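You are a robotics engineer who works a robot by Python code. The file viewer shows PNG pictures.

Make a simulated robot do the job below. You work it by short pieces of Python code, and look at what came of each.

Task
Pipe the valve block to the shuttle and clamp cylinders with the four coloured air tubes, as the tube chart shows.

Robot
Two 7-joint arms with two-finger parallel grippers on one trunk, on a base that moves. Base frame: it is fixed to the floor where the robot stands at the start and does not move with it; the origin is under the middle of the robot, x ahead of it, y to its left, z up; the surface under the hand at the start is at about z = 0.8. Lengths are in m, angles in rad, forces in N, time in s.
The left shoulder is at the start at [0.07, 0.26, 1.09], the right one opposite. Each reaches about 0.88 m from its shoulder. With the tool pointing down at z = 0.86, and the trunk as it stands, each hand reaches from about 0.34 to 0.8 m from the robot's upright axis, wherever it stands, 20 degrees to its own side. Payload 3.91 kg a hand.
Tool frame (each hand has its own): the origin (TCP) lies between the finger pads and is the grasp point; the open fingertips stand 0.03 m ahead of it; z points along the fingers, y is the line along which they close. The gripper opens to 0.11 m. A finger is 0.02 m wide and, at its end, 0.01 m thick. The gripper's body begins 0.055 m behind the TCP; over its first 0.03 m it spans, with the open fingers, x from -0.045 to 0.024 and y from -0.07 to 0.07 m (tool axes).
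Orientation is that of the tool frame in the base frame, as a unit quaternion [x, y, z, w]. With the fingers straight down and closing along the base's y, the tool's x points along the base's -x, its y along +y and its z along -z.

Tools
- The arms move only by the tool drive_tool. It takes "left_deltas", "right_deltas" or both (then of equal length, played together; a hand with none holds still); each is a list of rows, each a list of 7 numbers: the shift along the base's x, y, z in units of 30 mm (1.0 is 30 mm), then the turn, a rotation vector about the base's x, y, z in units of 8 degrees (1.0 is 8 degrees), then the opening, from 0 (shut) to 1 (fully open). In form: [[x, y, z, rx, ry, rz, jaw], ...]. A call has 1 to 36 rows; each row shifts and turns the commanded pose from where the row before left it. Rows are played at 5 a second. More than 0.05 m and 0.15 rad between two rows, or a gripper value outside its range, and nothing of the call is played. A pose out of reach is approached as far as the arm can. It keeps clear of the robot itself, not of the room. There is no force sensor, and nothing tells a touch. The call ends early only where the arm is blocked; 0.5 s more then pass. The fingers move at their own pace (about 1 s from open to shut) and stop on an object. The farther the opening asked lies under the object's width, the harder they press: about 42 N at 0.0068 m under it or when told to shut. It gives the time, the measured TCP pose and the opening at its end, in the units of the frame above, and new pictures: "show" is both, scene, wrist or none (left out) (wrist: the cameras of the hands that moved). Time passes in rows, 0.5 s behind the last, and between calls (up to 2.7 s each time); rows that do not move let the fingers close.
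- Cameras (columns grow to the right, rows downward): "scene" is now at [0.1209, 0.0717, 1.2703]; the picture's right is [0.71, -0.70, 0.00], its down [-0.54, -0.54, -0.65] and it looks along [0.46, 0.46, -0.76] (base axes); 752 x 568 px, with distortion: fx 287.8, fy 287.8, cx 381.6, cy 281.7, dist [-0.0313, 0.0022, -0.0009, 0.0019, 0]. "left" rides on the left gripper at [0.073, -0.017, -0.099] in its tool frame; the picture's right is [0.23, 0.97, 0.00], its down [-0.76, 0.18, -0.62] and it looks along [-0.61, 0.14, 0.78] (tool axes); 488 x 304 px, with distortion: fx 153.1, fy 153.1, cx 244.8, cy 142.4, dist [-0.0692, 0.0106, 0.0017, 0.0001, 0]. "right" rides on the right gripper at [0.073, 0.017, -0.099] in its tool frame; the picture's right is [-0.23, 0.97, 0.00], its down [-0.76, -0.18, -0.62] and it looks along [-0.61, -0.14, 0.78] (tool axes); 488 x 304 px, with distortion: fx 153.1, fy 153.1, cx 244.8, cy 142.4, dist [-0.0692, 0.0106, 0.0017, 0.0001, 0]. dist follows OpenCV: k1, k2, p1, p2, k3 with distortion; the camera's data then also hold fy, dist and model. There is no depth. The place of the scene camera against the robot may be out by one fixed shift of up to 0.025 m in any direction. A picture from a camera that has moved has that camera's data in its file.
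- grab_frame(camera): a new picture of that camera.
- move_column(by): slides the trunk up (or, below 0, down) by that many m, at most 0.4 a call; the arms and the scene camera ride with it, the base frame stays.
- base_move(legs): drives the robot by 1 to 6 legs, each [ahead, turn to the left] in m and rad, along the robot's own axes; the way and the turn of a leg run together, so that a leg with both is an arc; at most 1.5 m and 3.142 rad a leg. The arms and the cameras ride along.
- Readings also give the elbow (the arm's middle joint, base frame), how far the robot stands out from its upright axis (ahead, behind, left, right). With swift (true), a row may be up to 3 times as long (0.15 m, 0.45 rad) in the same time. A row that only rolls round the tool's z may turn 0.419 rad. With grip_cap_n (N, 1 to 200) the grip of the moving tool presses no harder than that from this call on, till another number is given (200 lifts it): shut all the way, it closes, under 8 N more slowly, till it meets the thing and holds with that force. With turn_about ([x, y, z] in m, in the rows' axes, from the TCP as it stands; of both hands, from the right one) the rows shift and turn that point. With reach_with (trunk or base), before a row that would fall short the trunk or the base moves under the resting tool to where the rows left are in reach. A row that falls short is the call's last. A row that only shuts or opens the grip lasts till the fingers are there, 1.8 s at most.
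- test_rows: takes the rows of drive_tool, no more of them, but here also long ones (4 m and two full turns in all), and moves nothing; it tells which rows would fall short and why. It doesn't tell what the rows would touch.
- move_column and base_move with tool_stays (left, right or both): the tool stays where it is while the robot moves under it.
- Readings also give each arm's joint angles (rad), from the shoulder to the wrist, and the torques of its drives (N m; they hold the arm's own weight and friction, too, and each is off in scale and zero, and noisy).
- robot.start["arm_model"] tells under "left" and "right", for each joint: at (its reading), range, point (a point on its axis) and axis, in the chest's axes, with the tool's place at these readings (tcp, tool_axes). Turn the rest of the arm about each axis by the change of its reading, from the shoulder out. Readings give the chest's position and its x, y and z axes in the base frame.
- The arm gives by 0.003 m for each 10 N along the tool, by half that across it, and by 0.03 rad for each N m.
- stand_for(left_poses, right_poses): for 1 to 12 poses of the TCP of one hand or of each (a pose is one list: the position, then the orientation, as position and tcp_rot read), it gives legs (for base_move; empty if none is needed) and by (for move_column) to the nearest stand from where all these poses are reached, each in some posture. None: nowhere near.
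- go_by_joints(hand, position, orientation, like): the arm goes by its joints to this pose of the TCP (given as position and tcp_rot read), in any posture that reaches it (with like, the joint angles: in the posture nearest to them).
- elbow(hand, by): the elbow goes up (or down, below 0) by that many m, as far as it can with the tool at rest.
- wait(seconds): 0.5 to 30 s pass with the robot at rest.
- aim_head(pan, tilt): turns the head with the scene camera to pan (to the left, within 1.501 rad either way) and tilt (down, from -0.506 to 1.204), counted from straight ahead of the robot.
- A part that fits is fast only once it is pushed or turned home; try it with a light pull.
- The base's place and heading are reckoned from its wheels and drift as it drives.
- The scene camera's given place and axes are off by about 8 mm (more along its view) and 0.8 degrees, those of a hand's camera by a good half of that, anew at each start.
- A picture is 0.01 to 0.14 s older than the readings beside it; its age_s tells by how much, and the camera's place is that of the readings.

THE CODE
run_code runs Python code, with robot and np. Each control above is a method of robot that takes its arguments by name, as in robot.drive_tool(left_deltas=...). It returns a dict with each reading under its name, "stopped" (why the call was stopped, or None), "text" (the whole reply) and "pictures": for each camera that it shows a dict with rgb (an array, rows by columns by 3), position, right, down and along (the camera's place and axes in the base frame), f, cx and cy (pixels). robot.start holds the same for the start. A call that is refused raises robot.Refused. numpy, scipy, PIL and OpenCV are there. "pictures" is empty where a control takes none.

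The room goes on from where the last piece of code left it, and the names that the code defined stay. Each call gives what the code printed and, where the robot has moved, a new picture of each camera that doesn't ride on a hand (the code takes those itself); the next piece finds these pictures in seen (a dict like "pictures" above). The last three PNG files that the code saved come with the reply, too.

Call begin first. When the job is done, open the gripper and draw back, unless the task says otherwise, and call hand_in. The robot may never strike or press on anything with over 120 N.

Request:
begin()

```text
The code runs in /workdir/runs/start0.
time: 0.0
left_position: [0.3307, 0.5145, 1.1865]
left_tcp_rot: [0.0, 1.0, 0.0, 0.0]
left_width: 0.1101
left_joint angles: [0.059, 2.56, 0.051, 1.745, -1.459, 0.991, 1.801]
left_joint torques: [6.13, 13.42, 5.88, -8.08, -0.11, 0.06, 0.01]
left_elbow: [0.0814, 0.4682, 1.4094]
right_position: [0.3152, 0.0258, 1.1883]
right_tcp_rot: [0.001, 1.0, 0.0, 0.0]
right_width: 0.1099
right_joint angles: [2.567, -0.014, -1.471, 1.693, -1.459, 0.995, -2.889]
right_joint torques: [12.15, 5.78, 3.89, -5.54, -0.08, 0.2, 0.2]
right_elbow: [0.2715, -0.2236, 1.4092]
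trunk travel left (down, up): [-0.6, 0.34]
robot x, y, heading: [0.0009, -0.0016, -0.005]
stands out: [0.376, 0.284, 0.585, 0.323]
chest position: [0.0007, 0.0007, 1.0898]
chest axes: [[1.0, 0.0, -0.0001], [0.0, 1.0, -0.0002], [0.0001, 0.0002, 1.0]]
head pan, tilt: [0.791, 0.864]
at 0 s; pictures: scene
```

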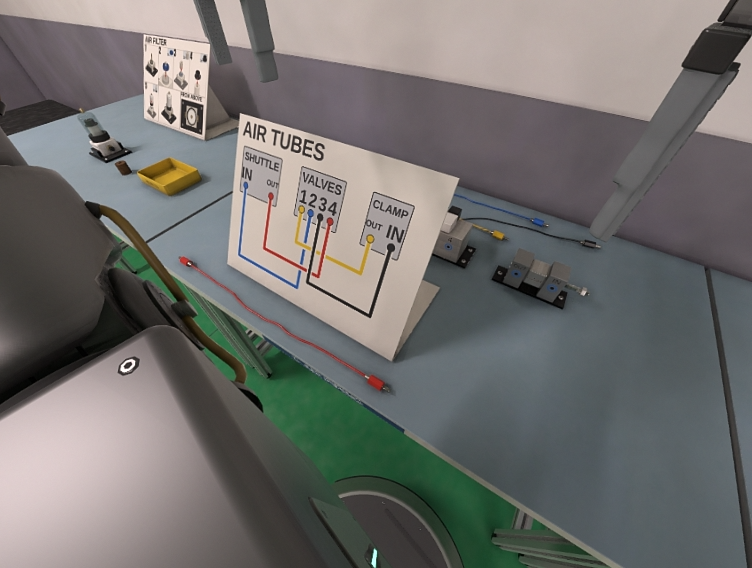

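```python
import numpy as np, cv2, json
from PIL import Image
print(robot.start.keys())
print(robot.start['arm_model'])
def save(p,name,scale=1):
    im=Image.fromarray(np.asarray(p['rgb']).astype(np.uint8))
    if scale!=1: im=im.resize((int(im.width*scale),int(im.height*scale)),Image.LANCZOS)
    im.save(name)
for c in ['scene','left','right']:
    r=robot.grab_frame(camera=c)
    p=r['pictures'][c]
    print(c,{k:v for k,v in p.items() if k!='rgb'})
    save(p,c+'.png',2)
```

```text
dict_keys(['stopped', 'text', 'time', 'left_position', 'left_tcp_rot', 'left_width', 'left_joint angles', 'left_joint torques', 'left_elbow', 'right_position', 'right_tcp_rot', 'right_width', 'right_joint angles', 'right_joint torques', 'right_elbow', 'trunk travel left (down, up)', 'robot x, y, heading', 'stands out', 'chest position', 'chest axes', 'head pan, tilt', 'pictures', 'arm_model'])
{'left': {'at': [0.05952, 2.56005, 0.05027, 1.74533, -1.45997, 0.991, 1.80101], 'range': [[-1.15192, 2.96706], [-0.40143, 2.56563], [-2.56563, 2.56563], [0.03491, 2.51327], [-1.46608, 1.46608], [-2.00713, 2.00713], [-3.00197, 3.00197]], 'point': [[0.0699, 0.1876, 0.0001], [0.0699, 0.2599, 0.0001], [0.0642, 0.3223, 0.0948], [0.0819, 0.4664, 0.3185], [0.3152, 0.4512, 0.3307], [0.3301, 0.5144, 0.2882], [0.3302, 0.5144, 0.2332]], 'axis': [[0.0, -1.0, -0.0002], [0.9982, 0.0, 0.0596], [0.0498, -0.5492, -0.8342], [0.0828, 0.8346, -0.5445], [-0.1238, -0.5336, -0.8367], [-0.9736, 0.2282, -0.0014], [-0.0014, 0.0001, 1.0]], 'slides': [False, False, False, False, False, False, False], 'tcp': [0.3304, 0.5144, 0.0982], 'tool_axes': [[-1.0, 0.0, -0.0014], [0.0, 1.0, -0.0001], [0.0014, -0.0001, -1.0]]}, 'right': {'at': [2.56738, -0.01414, -1.47149, 1.69332, -1.45857, 0.99431, -2.88904], 'range': [[-1.15192, 2.96706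], [-0.40143, 2.56563], [-2.56563, 2.56563], [0.03491, 2.51327], [-1.46608, 1.46608], [-2.00713, 2.00713], [-3.00197, 3.00197]], 'point': [[0.0699, -0.188, 0.0], [0.0699, -0.2604, 0.0], [0.1315, -0.2588, 0.0953], [0.2726, -0.2243, 0.319], [0.2526, 0.0087, 0.331], [0.3155, 0.0249, 0.2887], [0.3156, 0.0249, 0.2337]], 'axis': [[0.0, -1.0, -0.0002], [0.8397, 0.0001, -0.5431], [0.543, 0.0139, 0.8396], [-0.8348, -0.0993, 0.5416], [0.5279, 0.1354, 0.8385], [-0.249, 0.9685, 0.0004], [0.0001, 0.0004, -1.0]], 'slides': [False, False, False, False, False, False, False], 'tcp': [0.3156, 0.025, 0.0987], 'tool_axes': [[-1.0, 0.001, -0.0001], [0.001, 1.0, 0.0004], [0.0001, 0.0004, -1.0]]}}
scene {'position': array([0.1209, 0.0717, 1.2703]), 'right': array([ 7.103e-01, -7.039e-01,  1.000e-04]), 'down': array([-0.5351, -0.5401, -0.6495]), 'along': array([ 0.4572,  0.4613, -0.7603]), 'f': 287.8, 'cx': 381.6, 'cy': 281.7, 'fy': 287.8, 'dist': array([-0.0313,  0.0022, -0.0009,  0.0019,  0.    ]), 'model': 'radial', 'age_s': 0.05}
left {'position': array([0.259 , 0.4975, 1.2868]), 'right': array([-2.264e-01,  9.740e-01, -8.000e-04]), 'down': array([0.7611, 0.1774, 0.6238]), 'along': array([ 0.6078,  0.1406, -0.7816]), 'f': 153.1, 'cx': 244.8, 'cy': 142.4, 'fy': 153.1, 'dist': array([-0.0692,  0.0106,  0.0017,  0.0001,  0.    ]), 'model': 'radial', 'age_s': 0.056}
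right {'position': array([0.2432, 0.0425, 1.2867]), 'right': array([0.2279, 0.9736, 0.0011]), 'down': array([ 0.7614, -0.179 ,  0.6231]), 'along': array([ 0.6068, -0.1412, -0.7822]), 'f': 153.1, 'cx': 244.8, 'cy': 142.4, 'fy': 153.1, 'dist': array([-0.0692,  0.0106,  0.0017,  0.0001,  0.    ]), 'model': 'radial', 'age_s': 0.052}
at 0 s; pictures: scene.png, left.png, right.png
```

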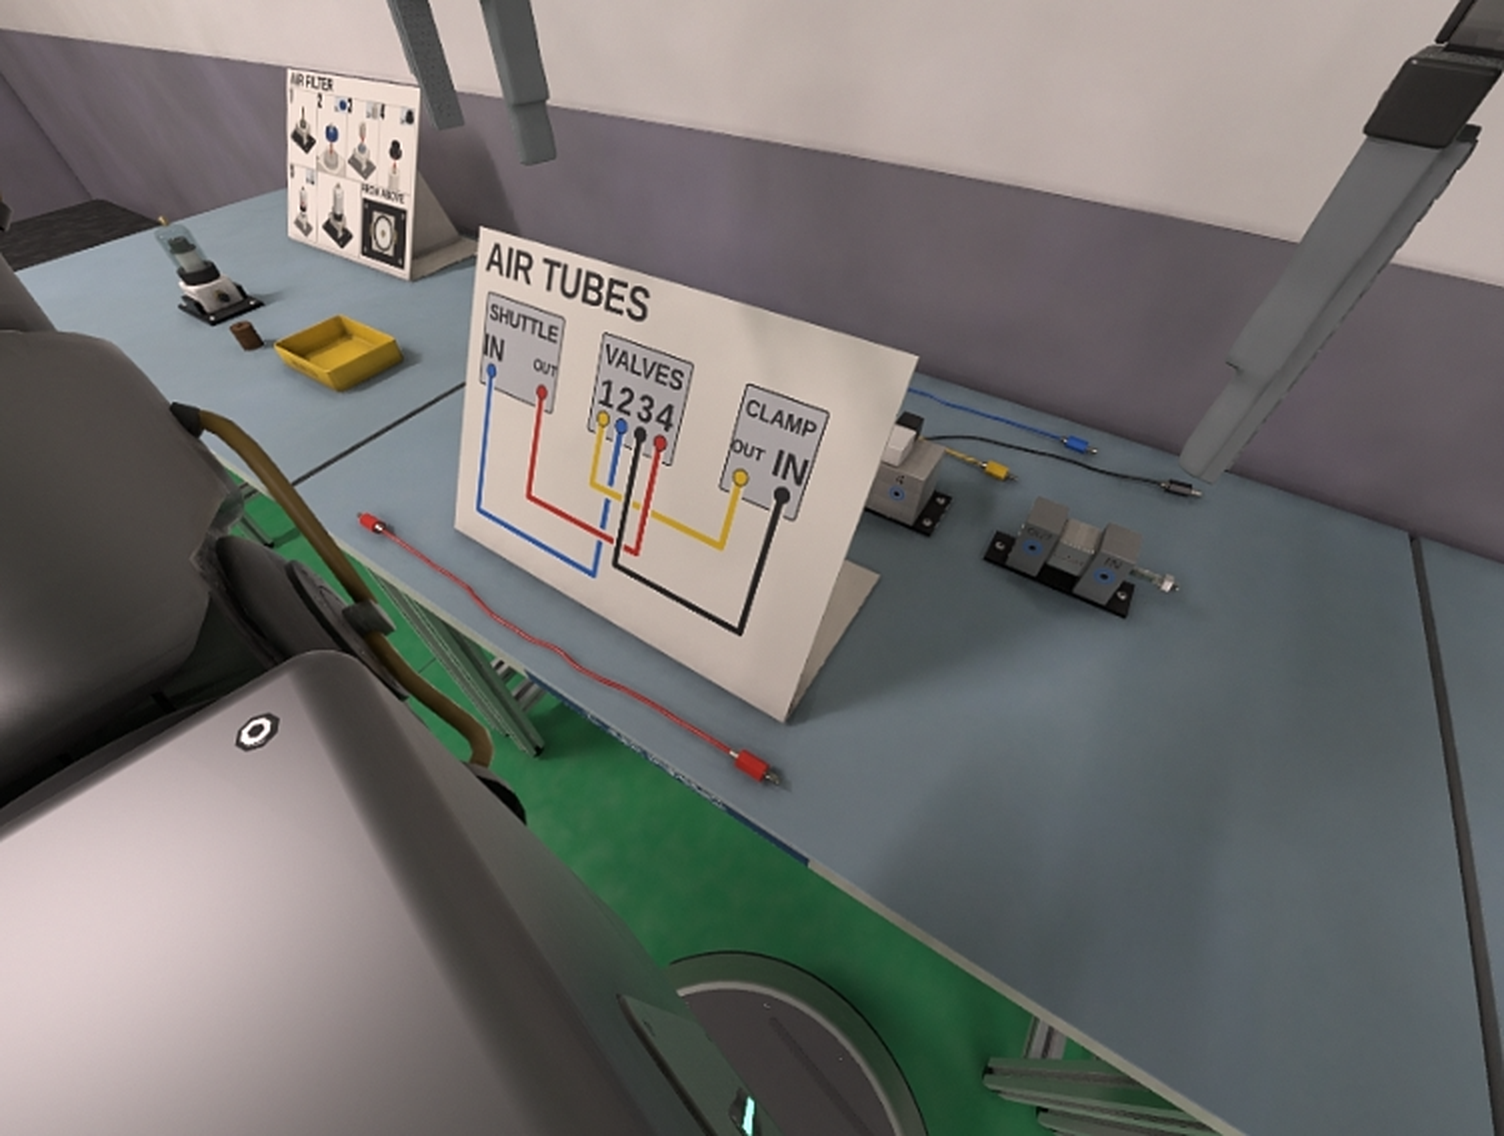

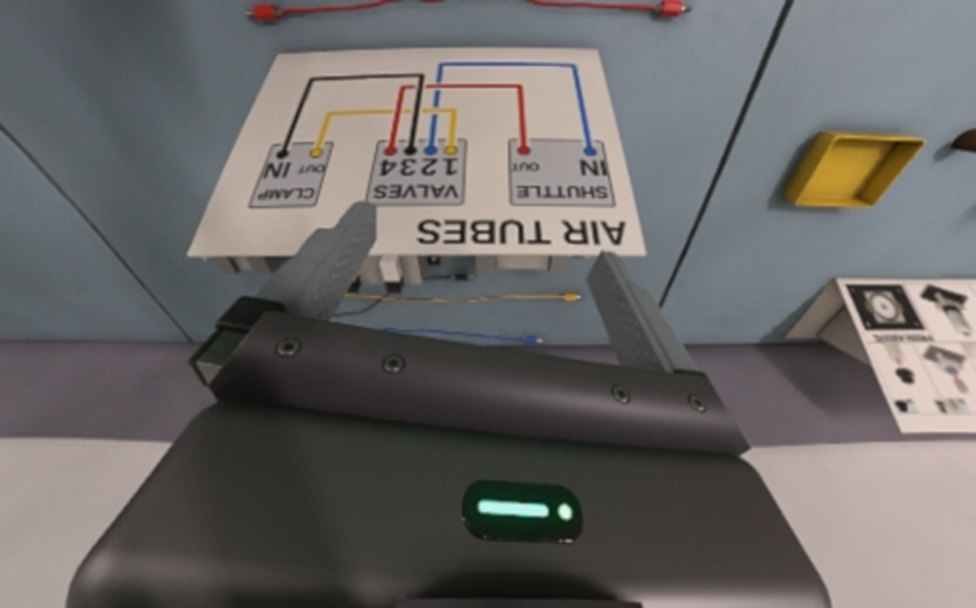

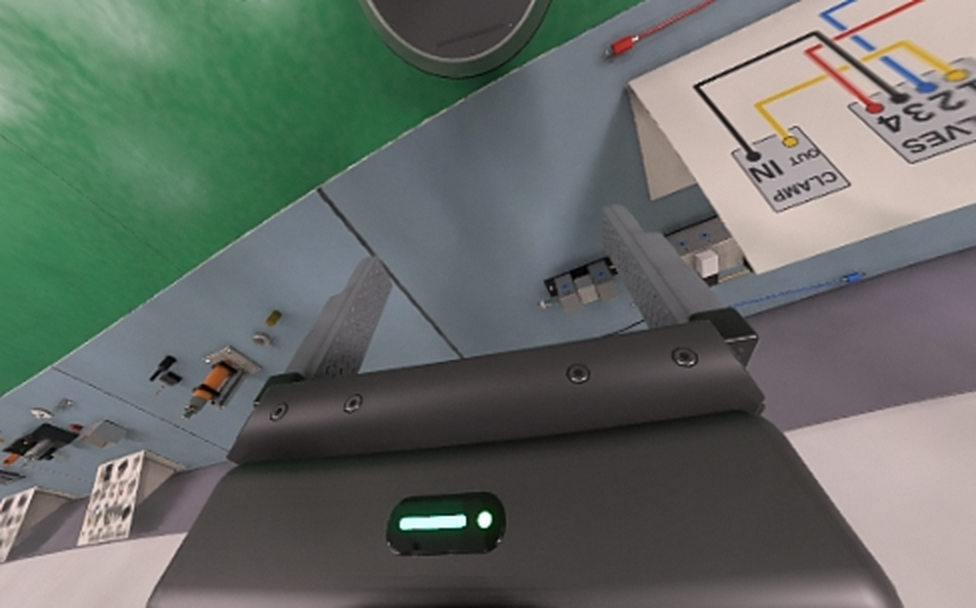

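```python
from scipy.spatial.transform import Rotation as Rot
np.set_printoptions(precision=4,suppress=True,linewidth=160)
def KD(p):
    return np.array([[p['f'],0,p['cx']],[0,p.get('fy',p['f']),p['cy']],[0,0,1.]]), np.array(p.get('dist',np.zeros(5)),float)
def Rcam(p): return np.array([p['right'],p['down'],p['along']]).T
def ray(p,uv):
    K,D=KD(p)
    n=cv2.undistortPointsIter(np.array(uv,float).reshape(1,1,2),K,D,None,None,(cv2.TERM_CRITERIA_COUNT|cv2.TERM_CRITERIA_EPS,100,1e-10)).ravel()
    d=Rcam(p)@np.array([n[0],n[1],1.]); return np.array(p['position']),d/np.linalg.norm(d)
def onz(p,uv,z=0.8):
    o,d=ray(p,uv); return o+d*(z-o[2])/d[2]
def proj(p,X):
    K,D=KD(p); X=np.atleast_2d(X)
    Xc=(X-np.array(p['position']))@Rcam(p)
    uv,_=cv2.projectPoints(Xc.astype(float),np.zeros(3),np.zeros(3),K,D)
    return uv.reshape(-1,2)
def tri(obs):
    A=np.zeros((3,3));b=np.zeros(3)
    for p,uv in obs:
        o,d=ray(p,uv);M=np.eye(3)-np.outer(d,d);A+=M;b+=M@o
    X=np.linalg.solve(A,b)
    return X,[np.round(proj(p,X)[0]-np.array(uv),1) for p,uv in obs]
def grab(c):
    return robot.grab_frame(camera=c)['pictures'][c]
S0=grab('scene');L0=grab('left');R0=grab('right')
for n,uv in dict(chartBL=(455,528),chartBR=(785,720),chartback=(878,574),redL=(370,522),redR=(752,767),clampFL=(984,562),clampFR=(1126,617),valveFR=(933,535),yel=(995,470),blue=(1075,444),black=(1180,488),edge1=(807,860),edge2=(1246,1134),edge0=(292,484),back1=(1415,535),back2=(920,378)).items():
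    print(n,onz(S0,np.array(uv)/2))
print('TL',tri([(S0,(481/2,227/2)),(L0,(646/2,255/2))]))
print('TR',tri([(S0,(918/2,357/2)),(L0,(188/2,255/2)),(R0,(757/2,272/2))]))
print('BR',tri([(S0,(785/2,720/2)),(L0,(279/2,53/2)),(R0,(628/2,82/2))]))
print('BL',tri([(S0,(455/2,528/2)),(L0,(597/2,49/2))]))
```

```text
chartBL [0.1897 0.644  0.8   ]
chartBR [0.2905 0.2158 0.8   ]
chartback [0.4796 0.261  0.8   ]
redL [0.122 0.725 0.8  ]
redR [0.2409 0.2061 0.8   ]
clampFL [0.5743 0.1906 0.8   ]
clampFR [0.6123 0.0503 0.8   ]
valveFR [0.5687 0.2526 0.8   ]
yel [0.7181 0.262  0.8   ]
blue [0.8409 0.2149 0.8   ]
black [0.8523 0.0834 0.8   ]
edge1 [0.2207 0.1259 0.8   ]
edge2 [ 0.2917 -0.1641  0.8   ]
edge0 [0.0755 0.8654 0.8   ]
back1 [ 0.9705 -0.1449  0.8   ]
back2 [0.8252 0.4508 0.8   ]
TL (array([0.3473, 0.6513, 1.0816]), [array([ 5.7, -3.1]), array([ 4.4, -6.3])])
TR (array([0.4617, 0.2576, 1.0598]), [array([ 2., -1.]), array([ 0.8, -0.9]), array([ 0.7, -0.4])])
BR (array([0.3114, 0.2213, 0.7867]), [array([ 5.6, -6.3]), array([ 1.5, -2.6]), array([-1.5, -2.9])])
BL (array([0.2062, 0.6365, 0.8005]), [array([ 8. , -2.1]), array([ 4.3, -7.1])])
at 0 s; pictures: none, as the robot has not moved
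```

```python
import time
ST={'r':robot.start}
JAW={'left':1.0,'right':1.0}
def upd(r):
    ST['r']=r
    if r.get('stopped'): print('STOPPED:',r['stopped'])
    return r
def pose(h):
    r=ST['r']; return np.array(r[h+'_position'],float),Rot.from_quat(r[h+'_tcp_rot'])
def rows_to(p0,R0_,p1,R1_,j0,j1,step=0.03,astep=0.12,nmin=1):
    dp=np.array(p1)-p0; rv=(R1_*R0_.inv()).as_rotvec()
    n=int(max(nmin,np.ceil(np.linalg.norm(dp)/step),np.ceil(np.linalg.norm(rv)/astep)))
    return [list(dp/n/0.03)+list(rv/n/np.radians(8))+[float(j1)] for i in range(n)]
def play(h,rows,**kw):
    r=None
    for i in range(0,len(rows),36):
        r=upd(robot.drive_tool(**{h+'_deltas':[[float(x) for x in row] for row in rows[i:i+36]]},**kw))
        JAW[h]=rows[i:i+36][-1][6]
        if r.get('stopped'): break
    return r
def goto(h,p=None,R=None,jaw=None,step=0.03,astep=0.12,verbose=True,**kw):
    p0,Q0=pose(h)
    if p is None:p=p0
    if R is None:R=Q0
    if jaw is None: jaw=JAW[h]
    r=play(h,rows_to(p0,Q0,p,R,JAW[h],jaw,step,astep),**kw)
    p1,Q1=pose(h)
    if verbose: print(h,'at',p1,'err mm',np.round((p1-p)*1000,1),'ang',round(np.degrees((Q1*R.inv()).magnitude()),2),'w',r[h+'_width'])
    return r
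r=upd(robot.move_column(by=0.2))
print(r['text'])
r=upd(robot.aim_head(pan=0.55,tilt=0.95))
S1=r['pictures']['scene'];save(S1,'scene.png',2)
L1=grab('left');R1=grab('right');save(L1,'left.png',2);save(R1,'right.png',2)
```

```text
time: 3.0
left_position: [0.3315, 0.5152, 1.3866]
left_tcp_rot: [0.0, 1.0, -0.001, 0.0]
left_width: 0.1101
left_joint angles: [0.059, 2.56, 0.049, 1.744, -1.461, 0.991, 1.799]
left_joint torques: [5.74, 13.78, 5.5, -8.35, -0.21, 0.12, -0.04]
left_elbow: [0.0779, 0.4661, 1.6055]
right_position: [0.3153, 0.0267, 1.3883]
right_tcp_rot: [0.001, 1.0, 0.0, 0.0]
right_width: 0.1099
right_joint angles: [2.567, -0.014, -1.471, 1.695, -1.457, 0.995, -2.887]
right_joint torques: [12.39, 5.42, 3.36, -5.51, -0.13, 0.34, 0.19]
right_elbow: [0.2719, -0.2236, 1.6085]
trunk travel left (down, up): [-0.8, 0.14]
robot x, y, heading: [0.0009, -0.0016, -0.005]
stands out: [0.377, 0.284, 0.586, 0.323]
chest position: [0.0005, 0.0007, 1.2888]
chest axes: [[1.0, 0.0, -0.0003], [0.0, 1.0, -0.0004], [0.0003, 0.0004, 1.0]]
head pan, tilt: [0.791, 0.864]
at 4 s; pictures: scene, scene.png, left.png, right.png
```

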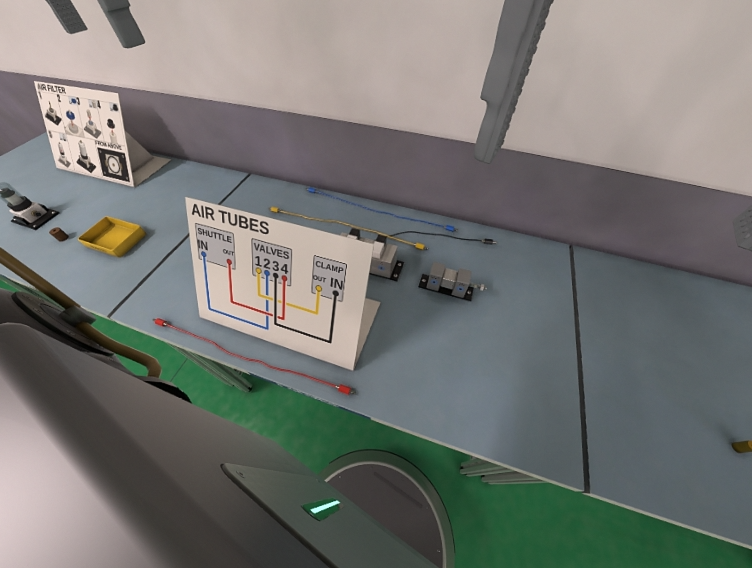

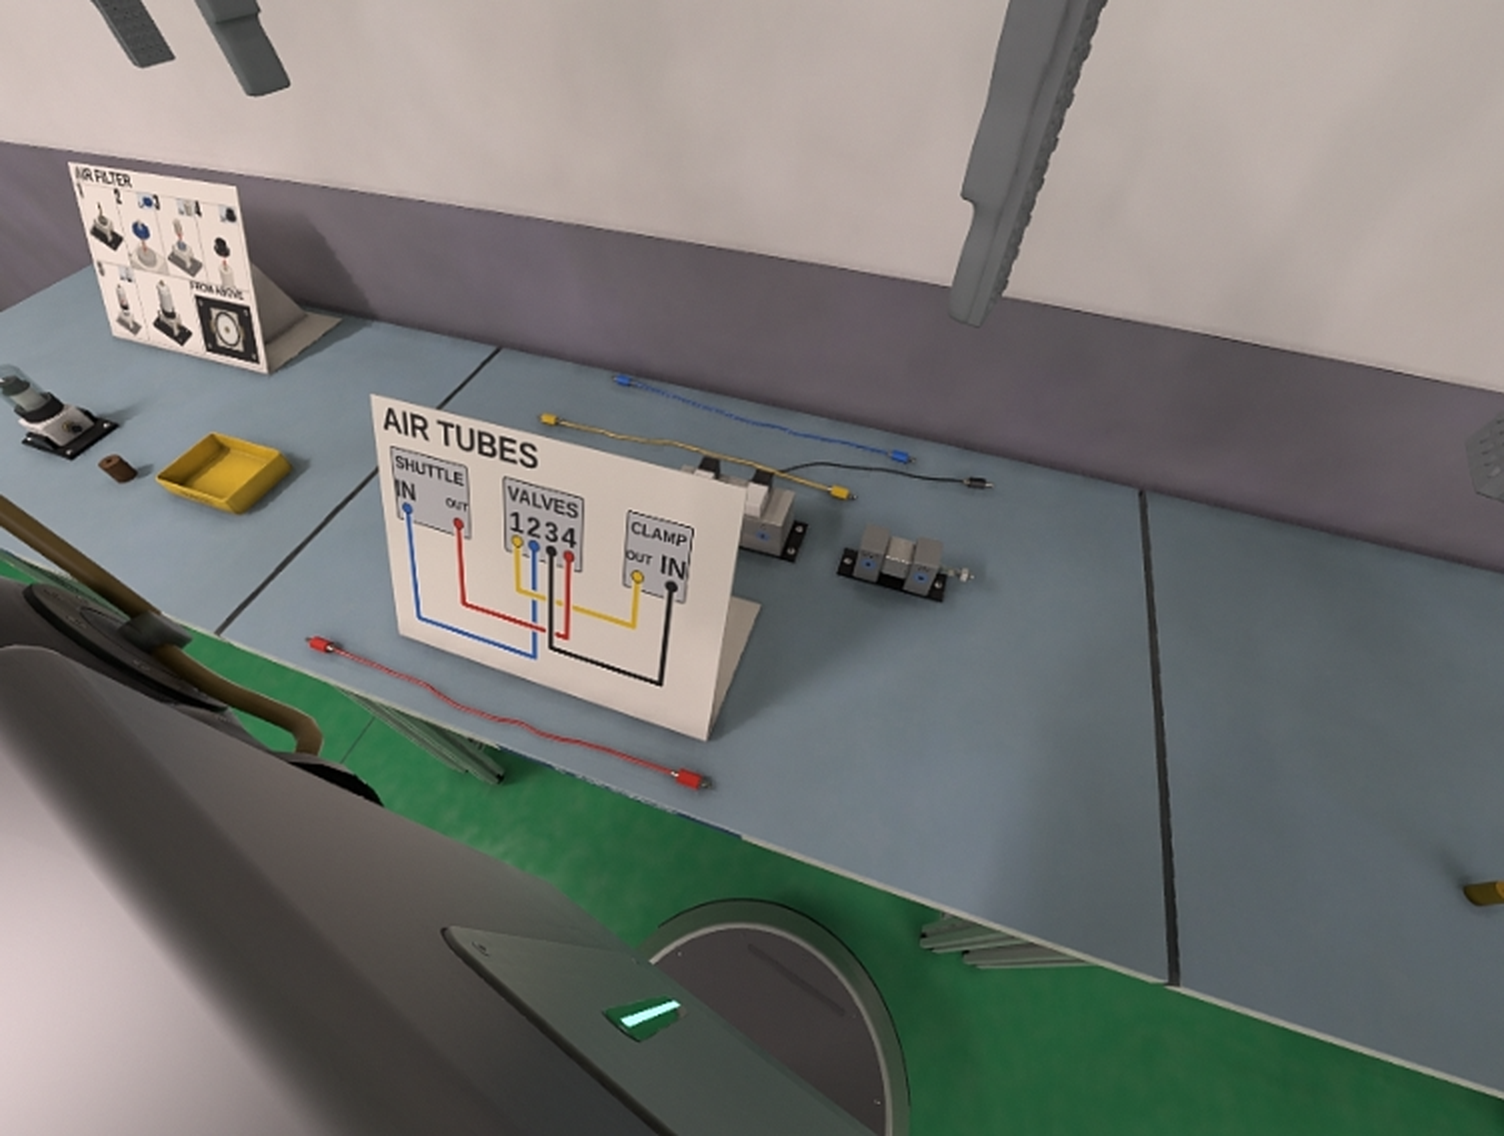

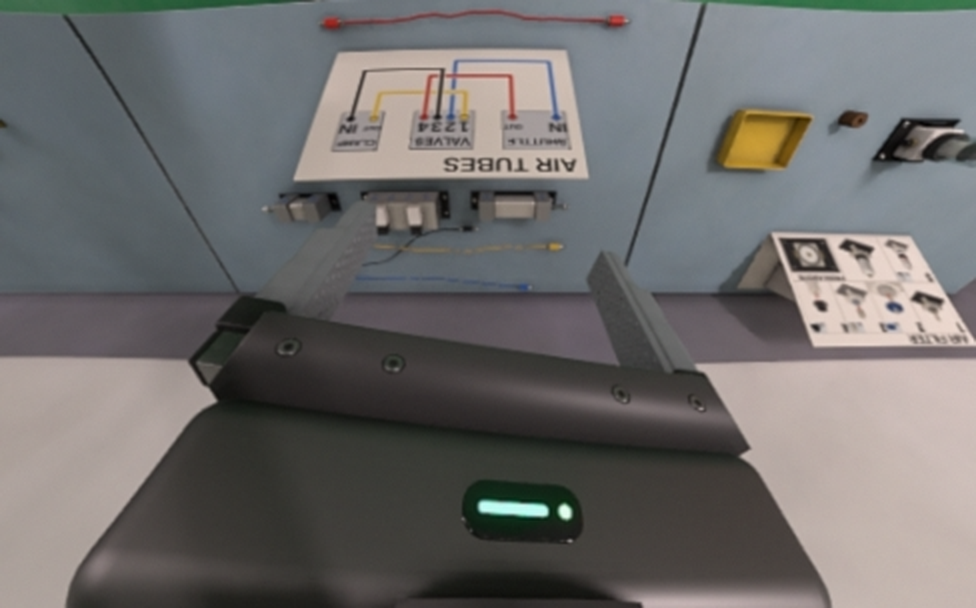

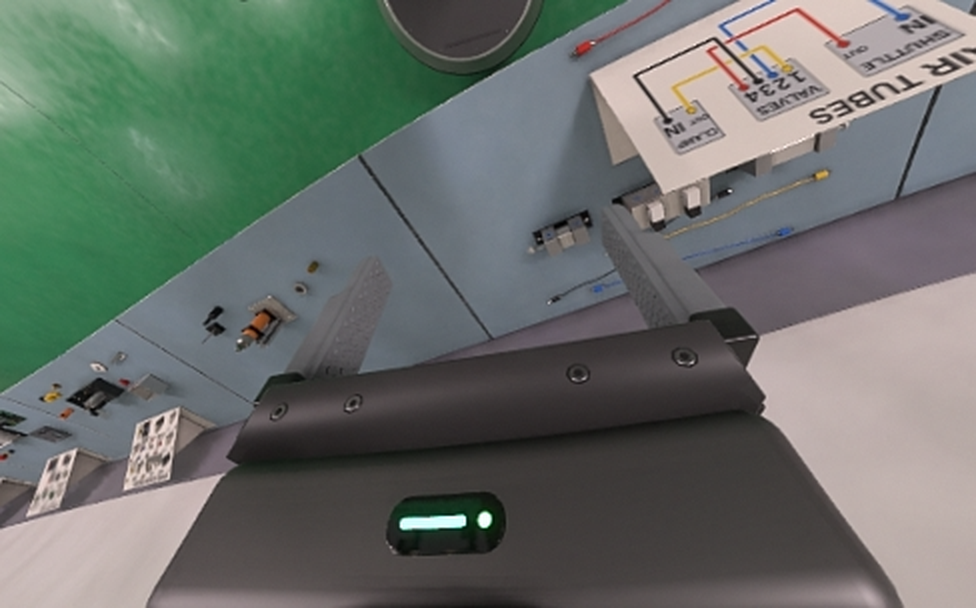

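```python
TH=np.radians(13.5)
U=np.array([np.cos(TH),np.sin(TH),0]);V=np.array([-np.sin(TH),np.cos(TH),0]);Z=np.array([0,0,1.])
def W(u,v,z): return U*u+V*v+Z*z
def T(p): p=np.asarray(p); return np.array([p@U,p@V,p@Z]).T
DOWN=Rot.from_quat([0,1,0,0])
def Rz(deg): return Rot.from_rotvec(Z*np.radians(deg))
def Rv(deg): return Rot.from_rotvec(V*np.radians(deg))
def Ru(deg): return Rot.from_rotvec(U*np.radians(deg))
print(T(pose('left')[0]),T(pose('right')[0]))
goto('left',W(0.62,0.36,1.25),DOWN)
L2=grab('left');save(L2,'left.png',3)
```

```text
[0.4424 0.4235 1.387 ] [ 0.3126 -0.0488  1.3883]
left at [0.5169 0.4944 1.2502] err mm [-1.9 -0.4  0.2] ang 0.11 w 0.1101
at 6 s; pictures: scene, left.png
```

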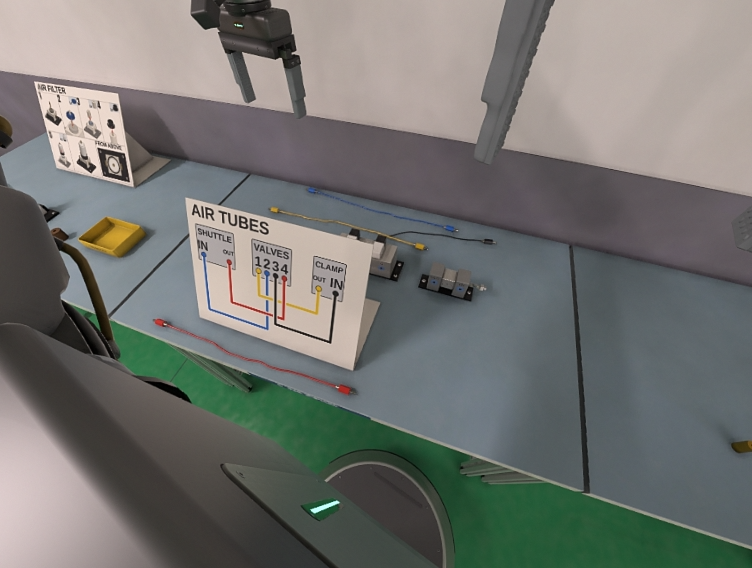

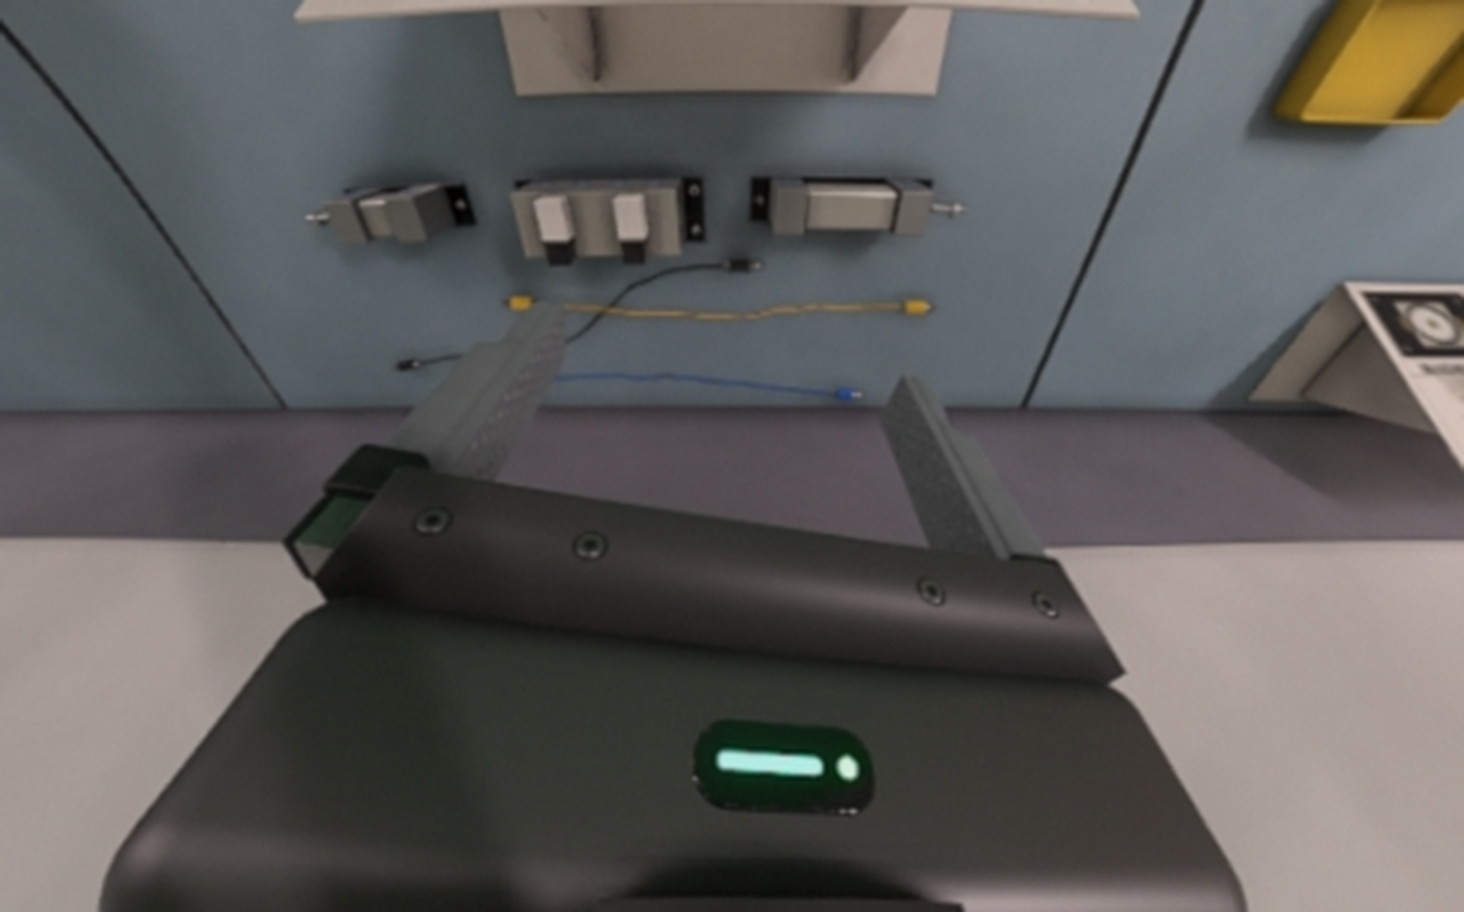

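```python
for n,uv in dict(footR=(517,96),footL=(936,95),valveFR=(516,181),valveFL=(703,177),valveBL=(704,241),shFR=(752,177),shFL=(933,179),clFL=(466,184),clBL=(475,224),yR=(520,302),yL=(916,307),bkL=(740,264),bkR=(408,364),blL=(846,394),back1=(288,408),back2=(1023,407),trayc=(1275,115)).items():
    print(n,T(onz(L2,np.array(uv)/3,0.805)))
X,e=tri([(L0,(646/2,255/2)),(L1,(588/2,178/2)),(L2,(1137/3,17/3))]);print('TL',T(X),e)
X,e=tri([(L0,(188/2,255/2)),(L1,(294/2,180/2)),(L2,(297/3,19/3))]);print('TR',T(X),e)
X,e=tri([(L0,(279/2,53/2)),(L1,(338/2,51/2))]);print('BR',T(X),e)
for n,uv in dict(BR=(338,51),BL=(566,50),rR=(331,22),rL=(617,20)).items(): print(n,T(onz(L1,np.array(uv)/2,0.8)))
print(ST['r']['text'])
```

```text
footR [0.5546 0.1436 0.805 ]
footL [0.5569 0.5608 0.805 ]
valveFR [0.6333 0.1214 0.805 ]
valveFL [0.6344 0.3261 0.805 ]
valveBL [0.7027 0.3242 0.805 ]
shFR [0.6348 0.3788 0.805 ]
shFL [0.6347 0.5758 0.805 ]
clFL [0.634  0.0642 0.805 ]
clBL [0.6769 0.0604 0.805 ]
yR [0.7739 0.0869 0.805 ]
yL [0.7845 0.5902 0.805 ]
bkL [0.7301 0.366  0.805 ]
bkR [ 0.8614 -0.1031  0.805 ]
blL [0.9188 0.5191 0.805 ]
back1 [ 0.9351 -0.3397  0.805 ]
back2 [0.9422 0.7927 0.805 ]
trayc [0.5588 0.9305 0.805 ]
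TL [0.5147 0.5618 1.0615] [array([0.4, 0. ]), array([-0.5, -0.3]), array([0.4, 0.7])]
TR [0.5112 0.1417 1.0612] [array([0.5, 0.5]), array([-0.3, -0.4]), array([0. , 0.1])]
BR [0.3599 0.1457 0.8036] [array([-0. , -0.2]), array([0. , 0.2])]
BR [0.3594 0.1442 0.8   ]
BL [0.3651 0.5654 0.8   ]
rR [0.3154 0.1433 0.8   ]
rL [0.3183 0.6505 0.8   ]
time: 6.3
left_position: [0.5169, 0.4944, 1.2502]
left_tcp_rot: [0.0, 1.0, 0.0, -0.001]
left_width: 0.1101
left_joint angles: [-0.559, 2.52, 0.309, 1.482, -1.138, 0.803, 2.096]
left_joint torques: [16.02, 10.75, 6.63, -7.22, 0.0, -0.02, 0.06]
left_elbow: [0.2592, 0.4738, 1.5368]
right_position: [0.3155, 0.0256, 1.3888]
right_tcp_rot: [0.001, 1.0, 0.0, 0.0]
right_width: 0.1099
right_joint angles: [2.567, -0.014, -1.473, 1.693, -1.459, 0.995, -2.89]
right_joint torques: [12.3, 5.57, 3.71, -5.37, -0.11, 0.31, 0.22]
right_elbow: [0.2734, -0.2227, 1.6085]
left joints allow a turn about the tool's z of: [5.061, -1.047]
trunk travel left (down, up): [-0.8, 0.14]
robot x, y, heading: [0.0009, -0.0016, -0.005]
stands out: [0.569, 0.284, 0.564, 0.323]
chest position: [-0.0008, 0.0011, 1.2903]
chest axes: [[1.0, 0.0001, 0.0001], [-0.0001, 1.0, -0.0001], [-0.0001, 0.0001, 1.0]]
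head pan, tilt: [0.548, 0.949]
at 6 s; pictures: none, as the robot has not moved
```

```python
AM=robot.start['arm_model']
def fk(h,q,chest=None,axes=None):
    m=AM[h]; P=np.array(m['point'],float);A=np.array(m['axis'],float);A/=np.linalg.norm(A,axis=1)[:,None]
    Rr=np.eye(3);t=np.zeros(3);pts=[];axs=[];fr=[]
    for i in range(7):
        p=Rr@P[i]+t;a=Rr@A[i];pts.append(p);axs.append(a)
        Ri=Rot.from_rotvec(a*(q[i]-m['at'][i])).as_matrix()
        Rr=Ri@Rr;t=Ri@(t-p)+p;fr.append((Rr.copy(),t.copy()))
    tcp=Rr@np.array(m['tcp'])+t;Rt=Rr@np.array(m['tool_axes']).T
    if chest is None:
        chest=np.array(ST['r']['chest position']);axes=np.array(ST['r']['chest axes']).T
    return np.array(pts)@axes.T+chest,np.array(axs)@axes.T,axes@tcp+chest,axes@Rt
pts,axs,tcp,Rt=fk('left',ST['r']['left_joint angles']);print(T(pts),tcp,ST['r']['left_position'])
r=upd(robot.aim_head(pan=0.75,tilt=0.1))
S=r['pictures']['scene']
def overlay(p,X,name,scale=2,crop=None,lines=None):
    im=np.asarray(p['rgb']).astype(np.uint8)
    x0,y0,x1,y1=crop if crop else (0,0,im.shape[1],im.shape[0])
    im=cv2.resize(im[y0:y1,x0:x1],None,fx=scale,fy=scale,interpolation=cv2.INTER_CUBIC).copy()
    f=lambda uv:(int(round((uv[0]-x0+.5)*scale-.5)),int(round((uv[1]-y0+.5)*scale-.5)))
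    if X is not None and len(X):
        for uv in proj(p,np.array(X)):
            if np.all(np.abs(uv)<5000): cv2.drawMarker(im,f(uv),(0,255,0),cv2.MARKER_CROSS,9,1)
    for L in (lines or []):
        uv=proj(p,np.array(L))
        for a,b in zip(uv[:-1],uv[1:]): cv2.line(im,f(a),f(b),(0,255,0),1,cv2.LINE_AA)
    Image.fromarray(im).save(name); return im
overlay(S,np.vstack([pts[3:],tcp]),'a.png')
```

```text
[[0.1112 0.1674 1.2904]
 [0.1281 0.2377 1.2904]
 [0.1911 0.2906 1.3687]
 [0.3635 0.3999 1.5403]
 [0.5791 0.3209 1.4947]
 [0.6175 0.3613 1.4407]
 [0.6174 0.3612 1.3857]] [0.5159 0.4952 1.2507] [0.5169, 0.4944, 1.2502]
at 8 s; pictures: scene, a.png
```

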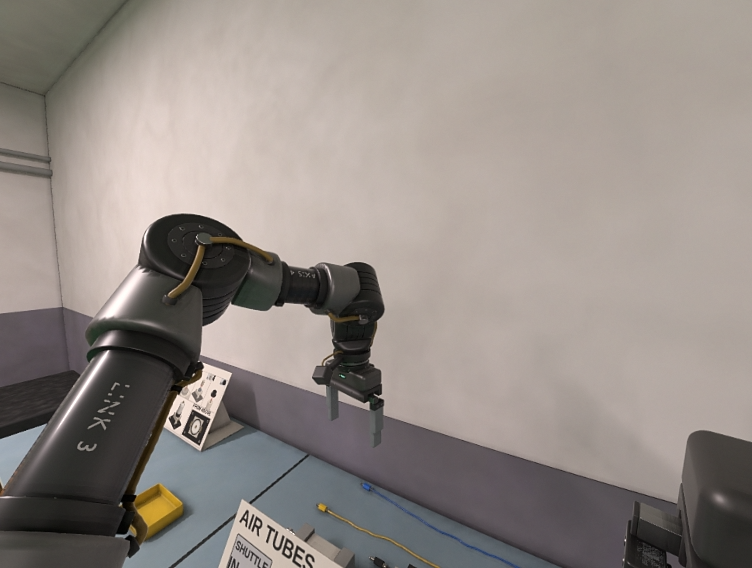

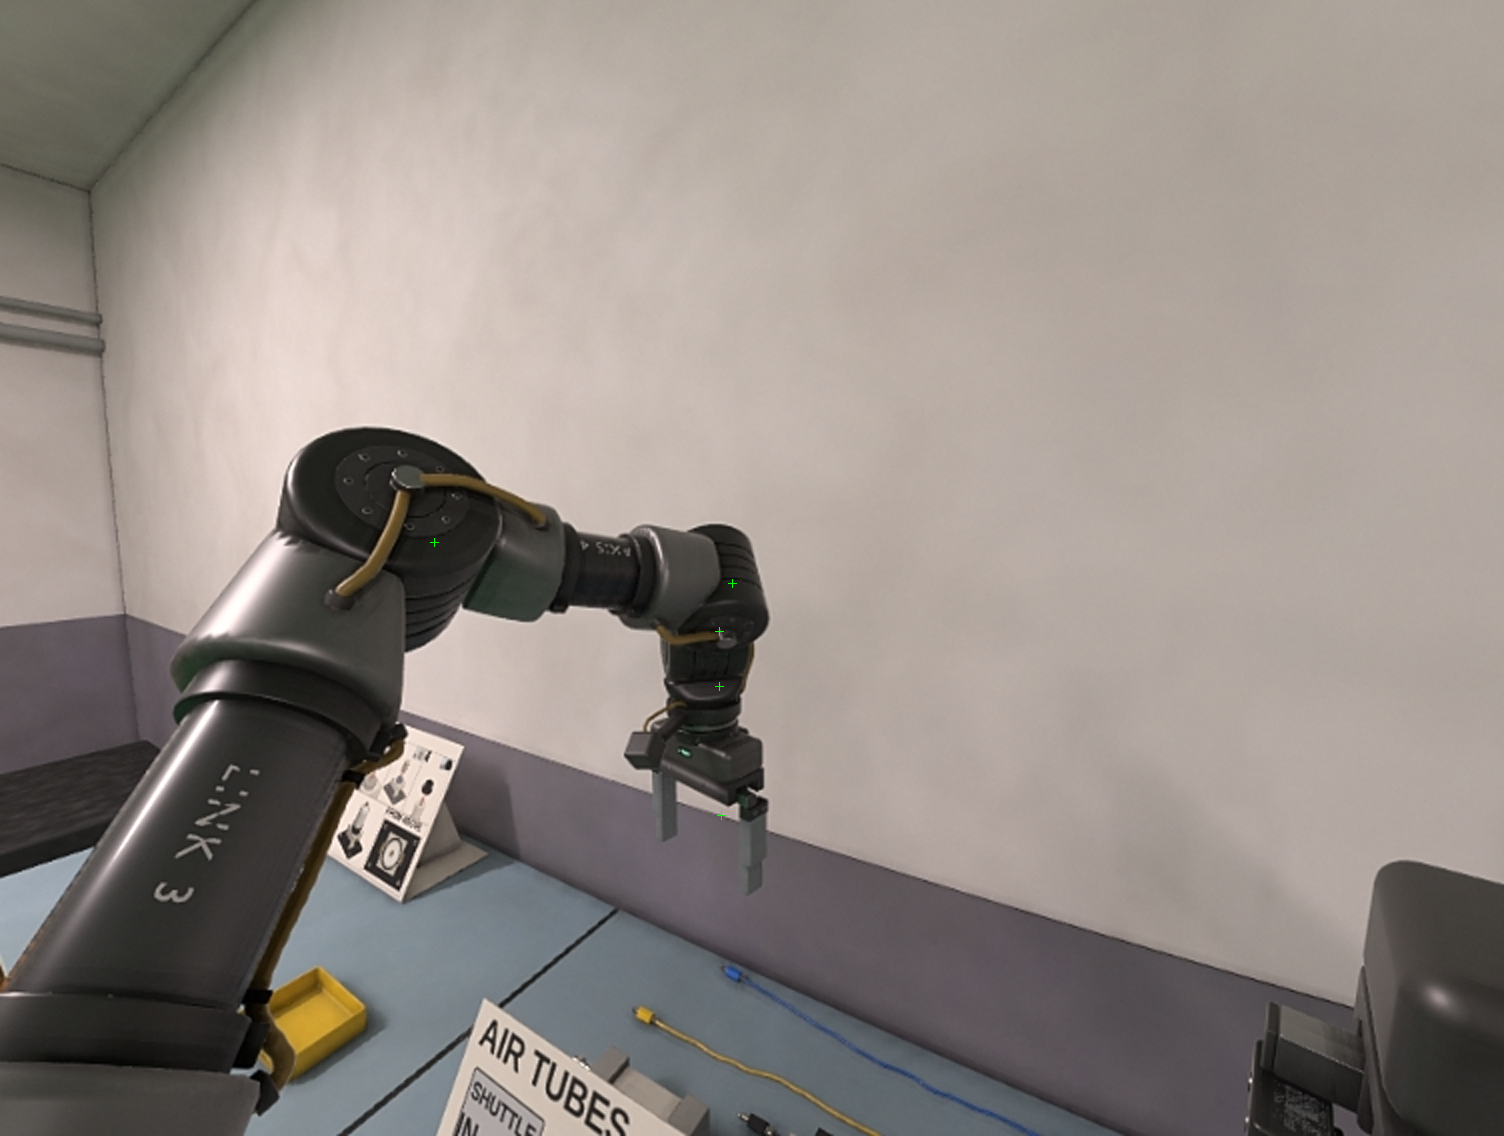

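```python
r=upd(robot.aim_head(pan=0.2,tilt=1.2))
S=r['pictures']['scene'];print(S['position'])
# turn right hand so that its camera looks back at the robot
p0,Q0=pose('right')
t=robot.test_rows(right_deltas=[[2,-6,-8,0,0,0,1],[0,0,0,0,6,0,1]])
print(t['text'])
```

```text
[0.1178 0.0141 1.4416]
every row is in reach
at 10 s; pictures: scene
```

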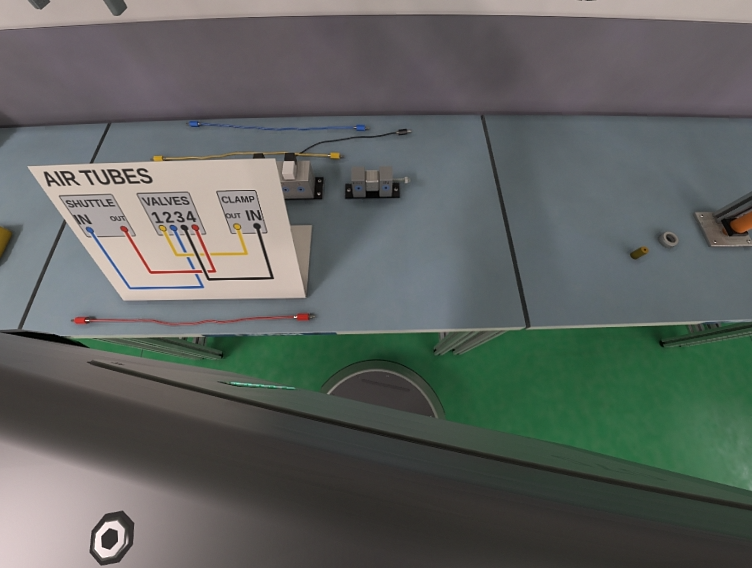

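```python
S2=seen['scene']
goto('right',np.array([0.45,-0.25,1.15]),DOWN)
goto('right',np.array([0.45,-0.25,1.12]),Rz(-20)*Rot.from_rotvec([0,np.radians(50),0])*DOWN)
R2=grab('right');save(R2,'right.png',3)
print(ST['r']['text'])
```

```text
right at [ 0.424  -0.1982  1.1914] err mm [-26.   51.8  41.4] ang 0.34 w 0.1099
right at [ 0.4246 -0.2003  1.1853] err mm [-25.4  49.7  65.3] ang 50.28 w 0.1099
time: 13.7
left_position: [0.5169, 0.4946, 1.2501]
left_tcp_rot: [0.0, 1.0, 0.0, 0.0]
left_width: 0.1101
left_joint angles: [-0.557, 2.519, 0.311, 1.485, -1.136, 0.799, 2.098]
left_joint torques: [15.67, 10.99, 6.38, -7.43, -0.07, 0.06, 0.01]
left_elbow: [0.2592, 0.4728, 1.541]
right_position: [0.4246, -0.2003, 1.1853]
right_tcp_rot: [0.016, 1.0, 0.003, -0.025]
right_width: 0.1099
right_joint angles: [2.599, 0.274, -2.555, 2.175, -0.574, 0.583, -3.011]
right_joint torques: [16.28, -1.08, 3.03, -4.27, -0.21, 0.32, 0.2]
right_elbow: [0.284, -0.3443, 1.592]
right hand out of reach, approached as far as the arm can: row 1 (row 1: joint 3, 7 at its end (1 is at the shoulder); short by 0.007 m and 0.052 rad)
right joints allow a turn about the tool's z of: [5.934, 0.0]
trunk travel left (down, up): [-0.8, 0.14]
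robot x, y, heading: [0.0009, -0.0016, -0.005]
stands out: [0.569, 0.284, 0.564, 0.419]
chest position: [-0.0004, 0.0011, 1.2907]
chest axes: [[1.0, 0.0, -0.0002], [0.0, 1.0, -0.0001], [0.0002, 0.0001, 1.0]]
head pan, tilt: [0.201, 1.199]
at 14 s; pictures: scene, right.png
```

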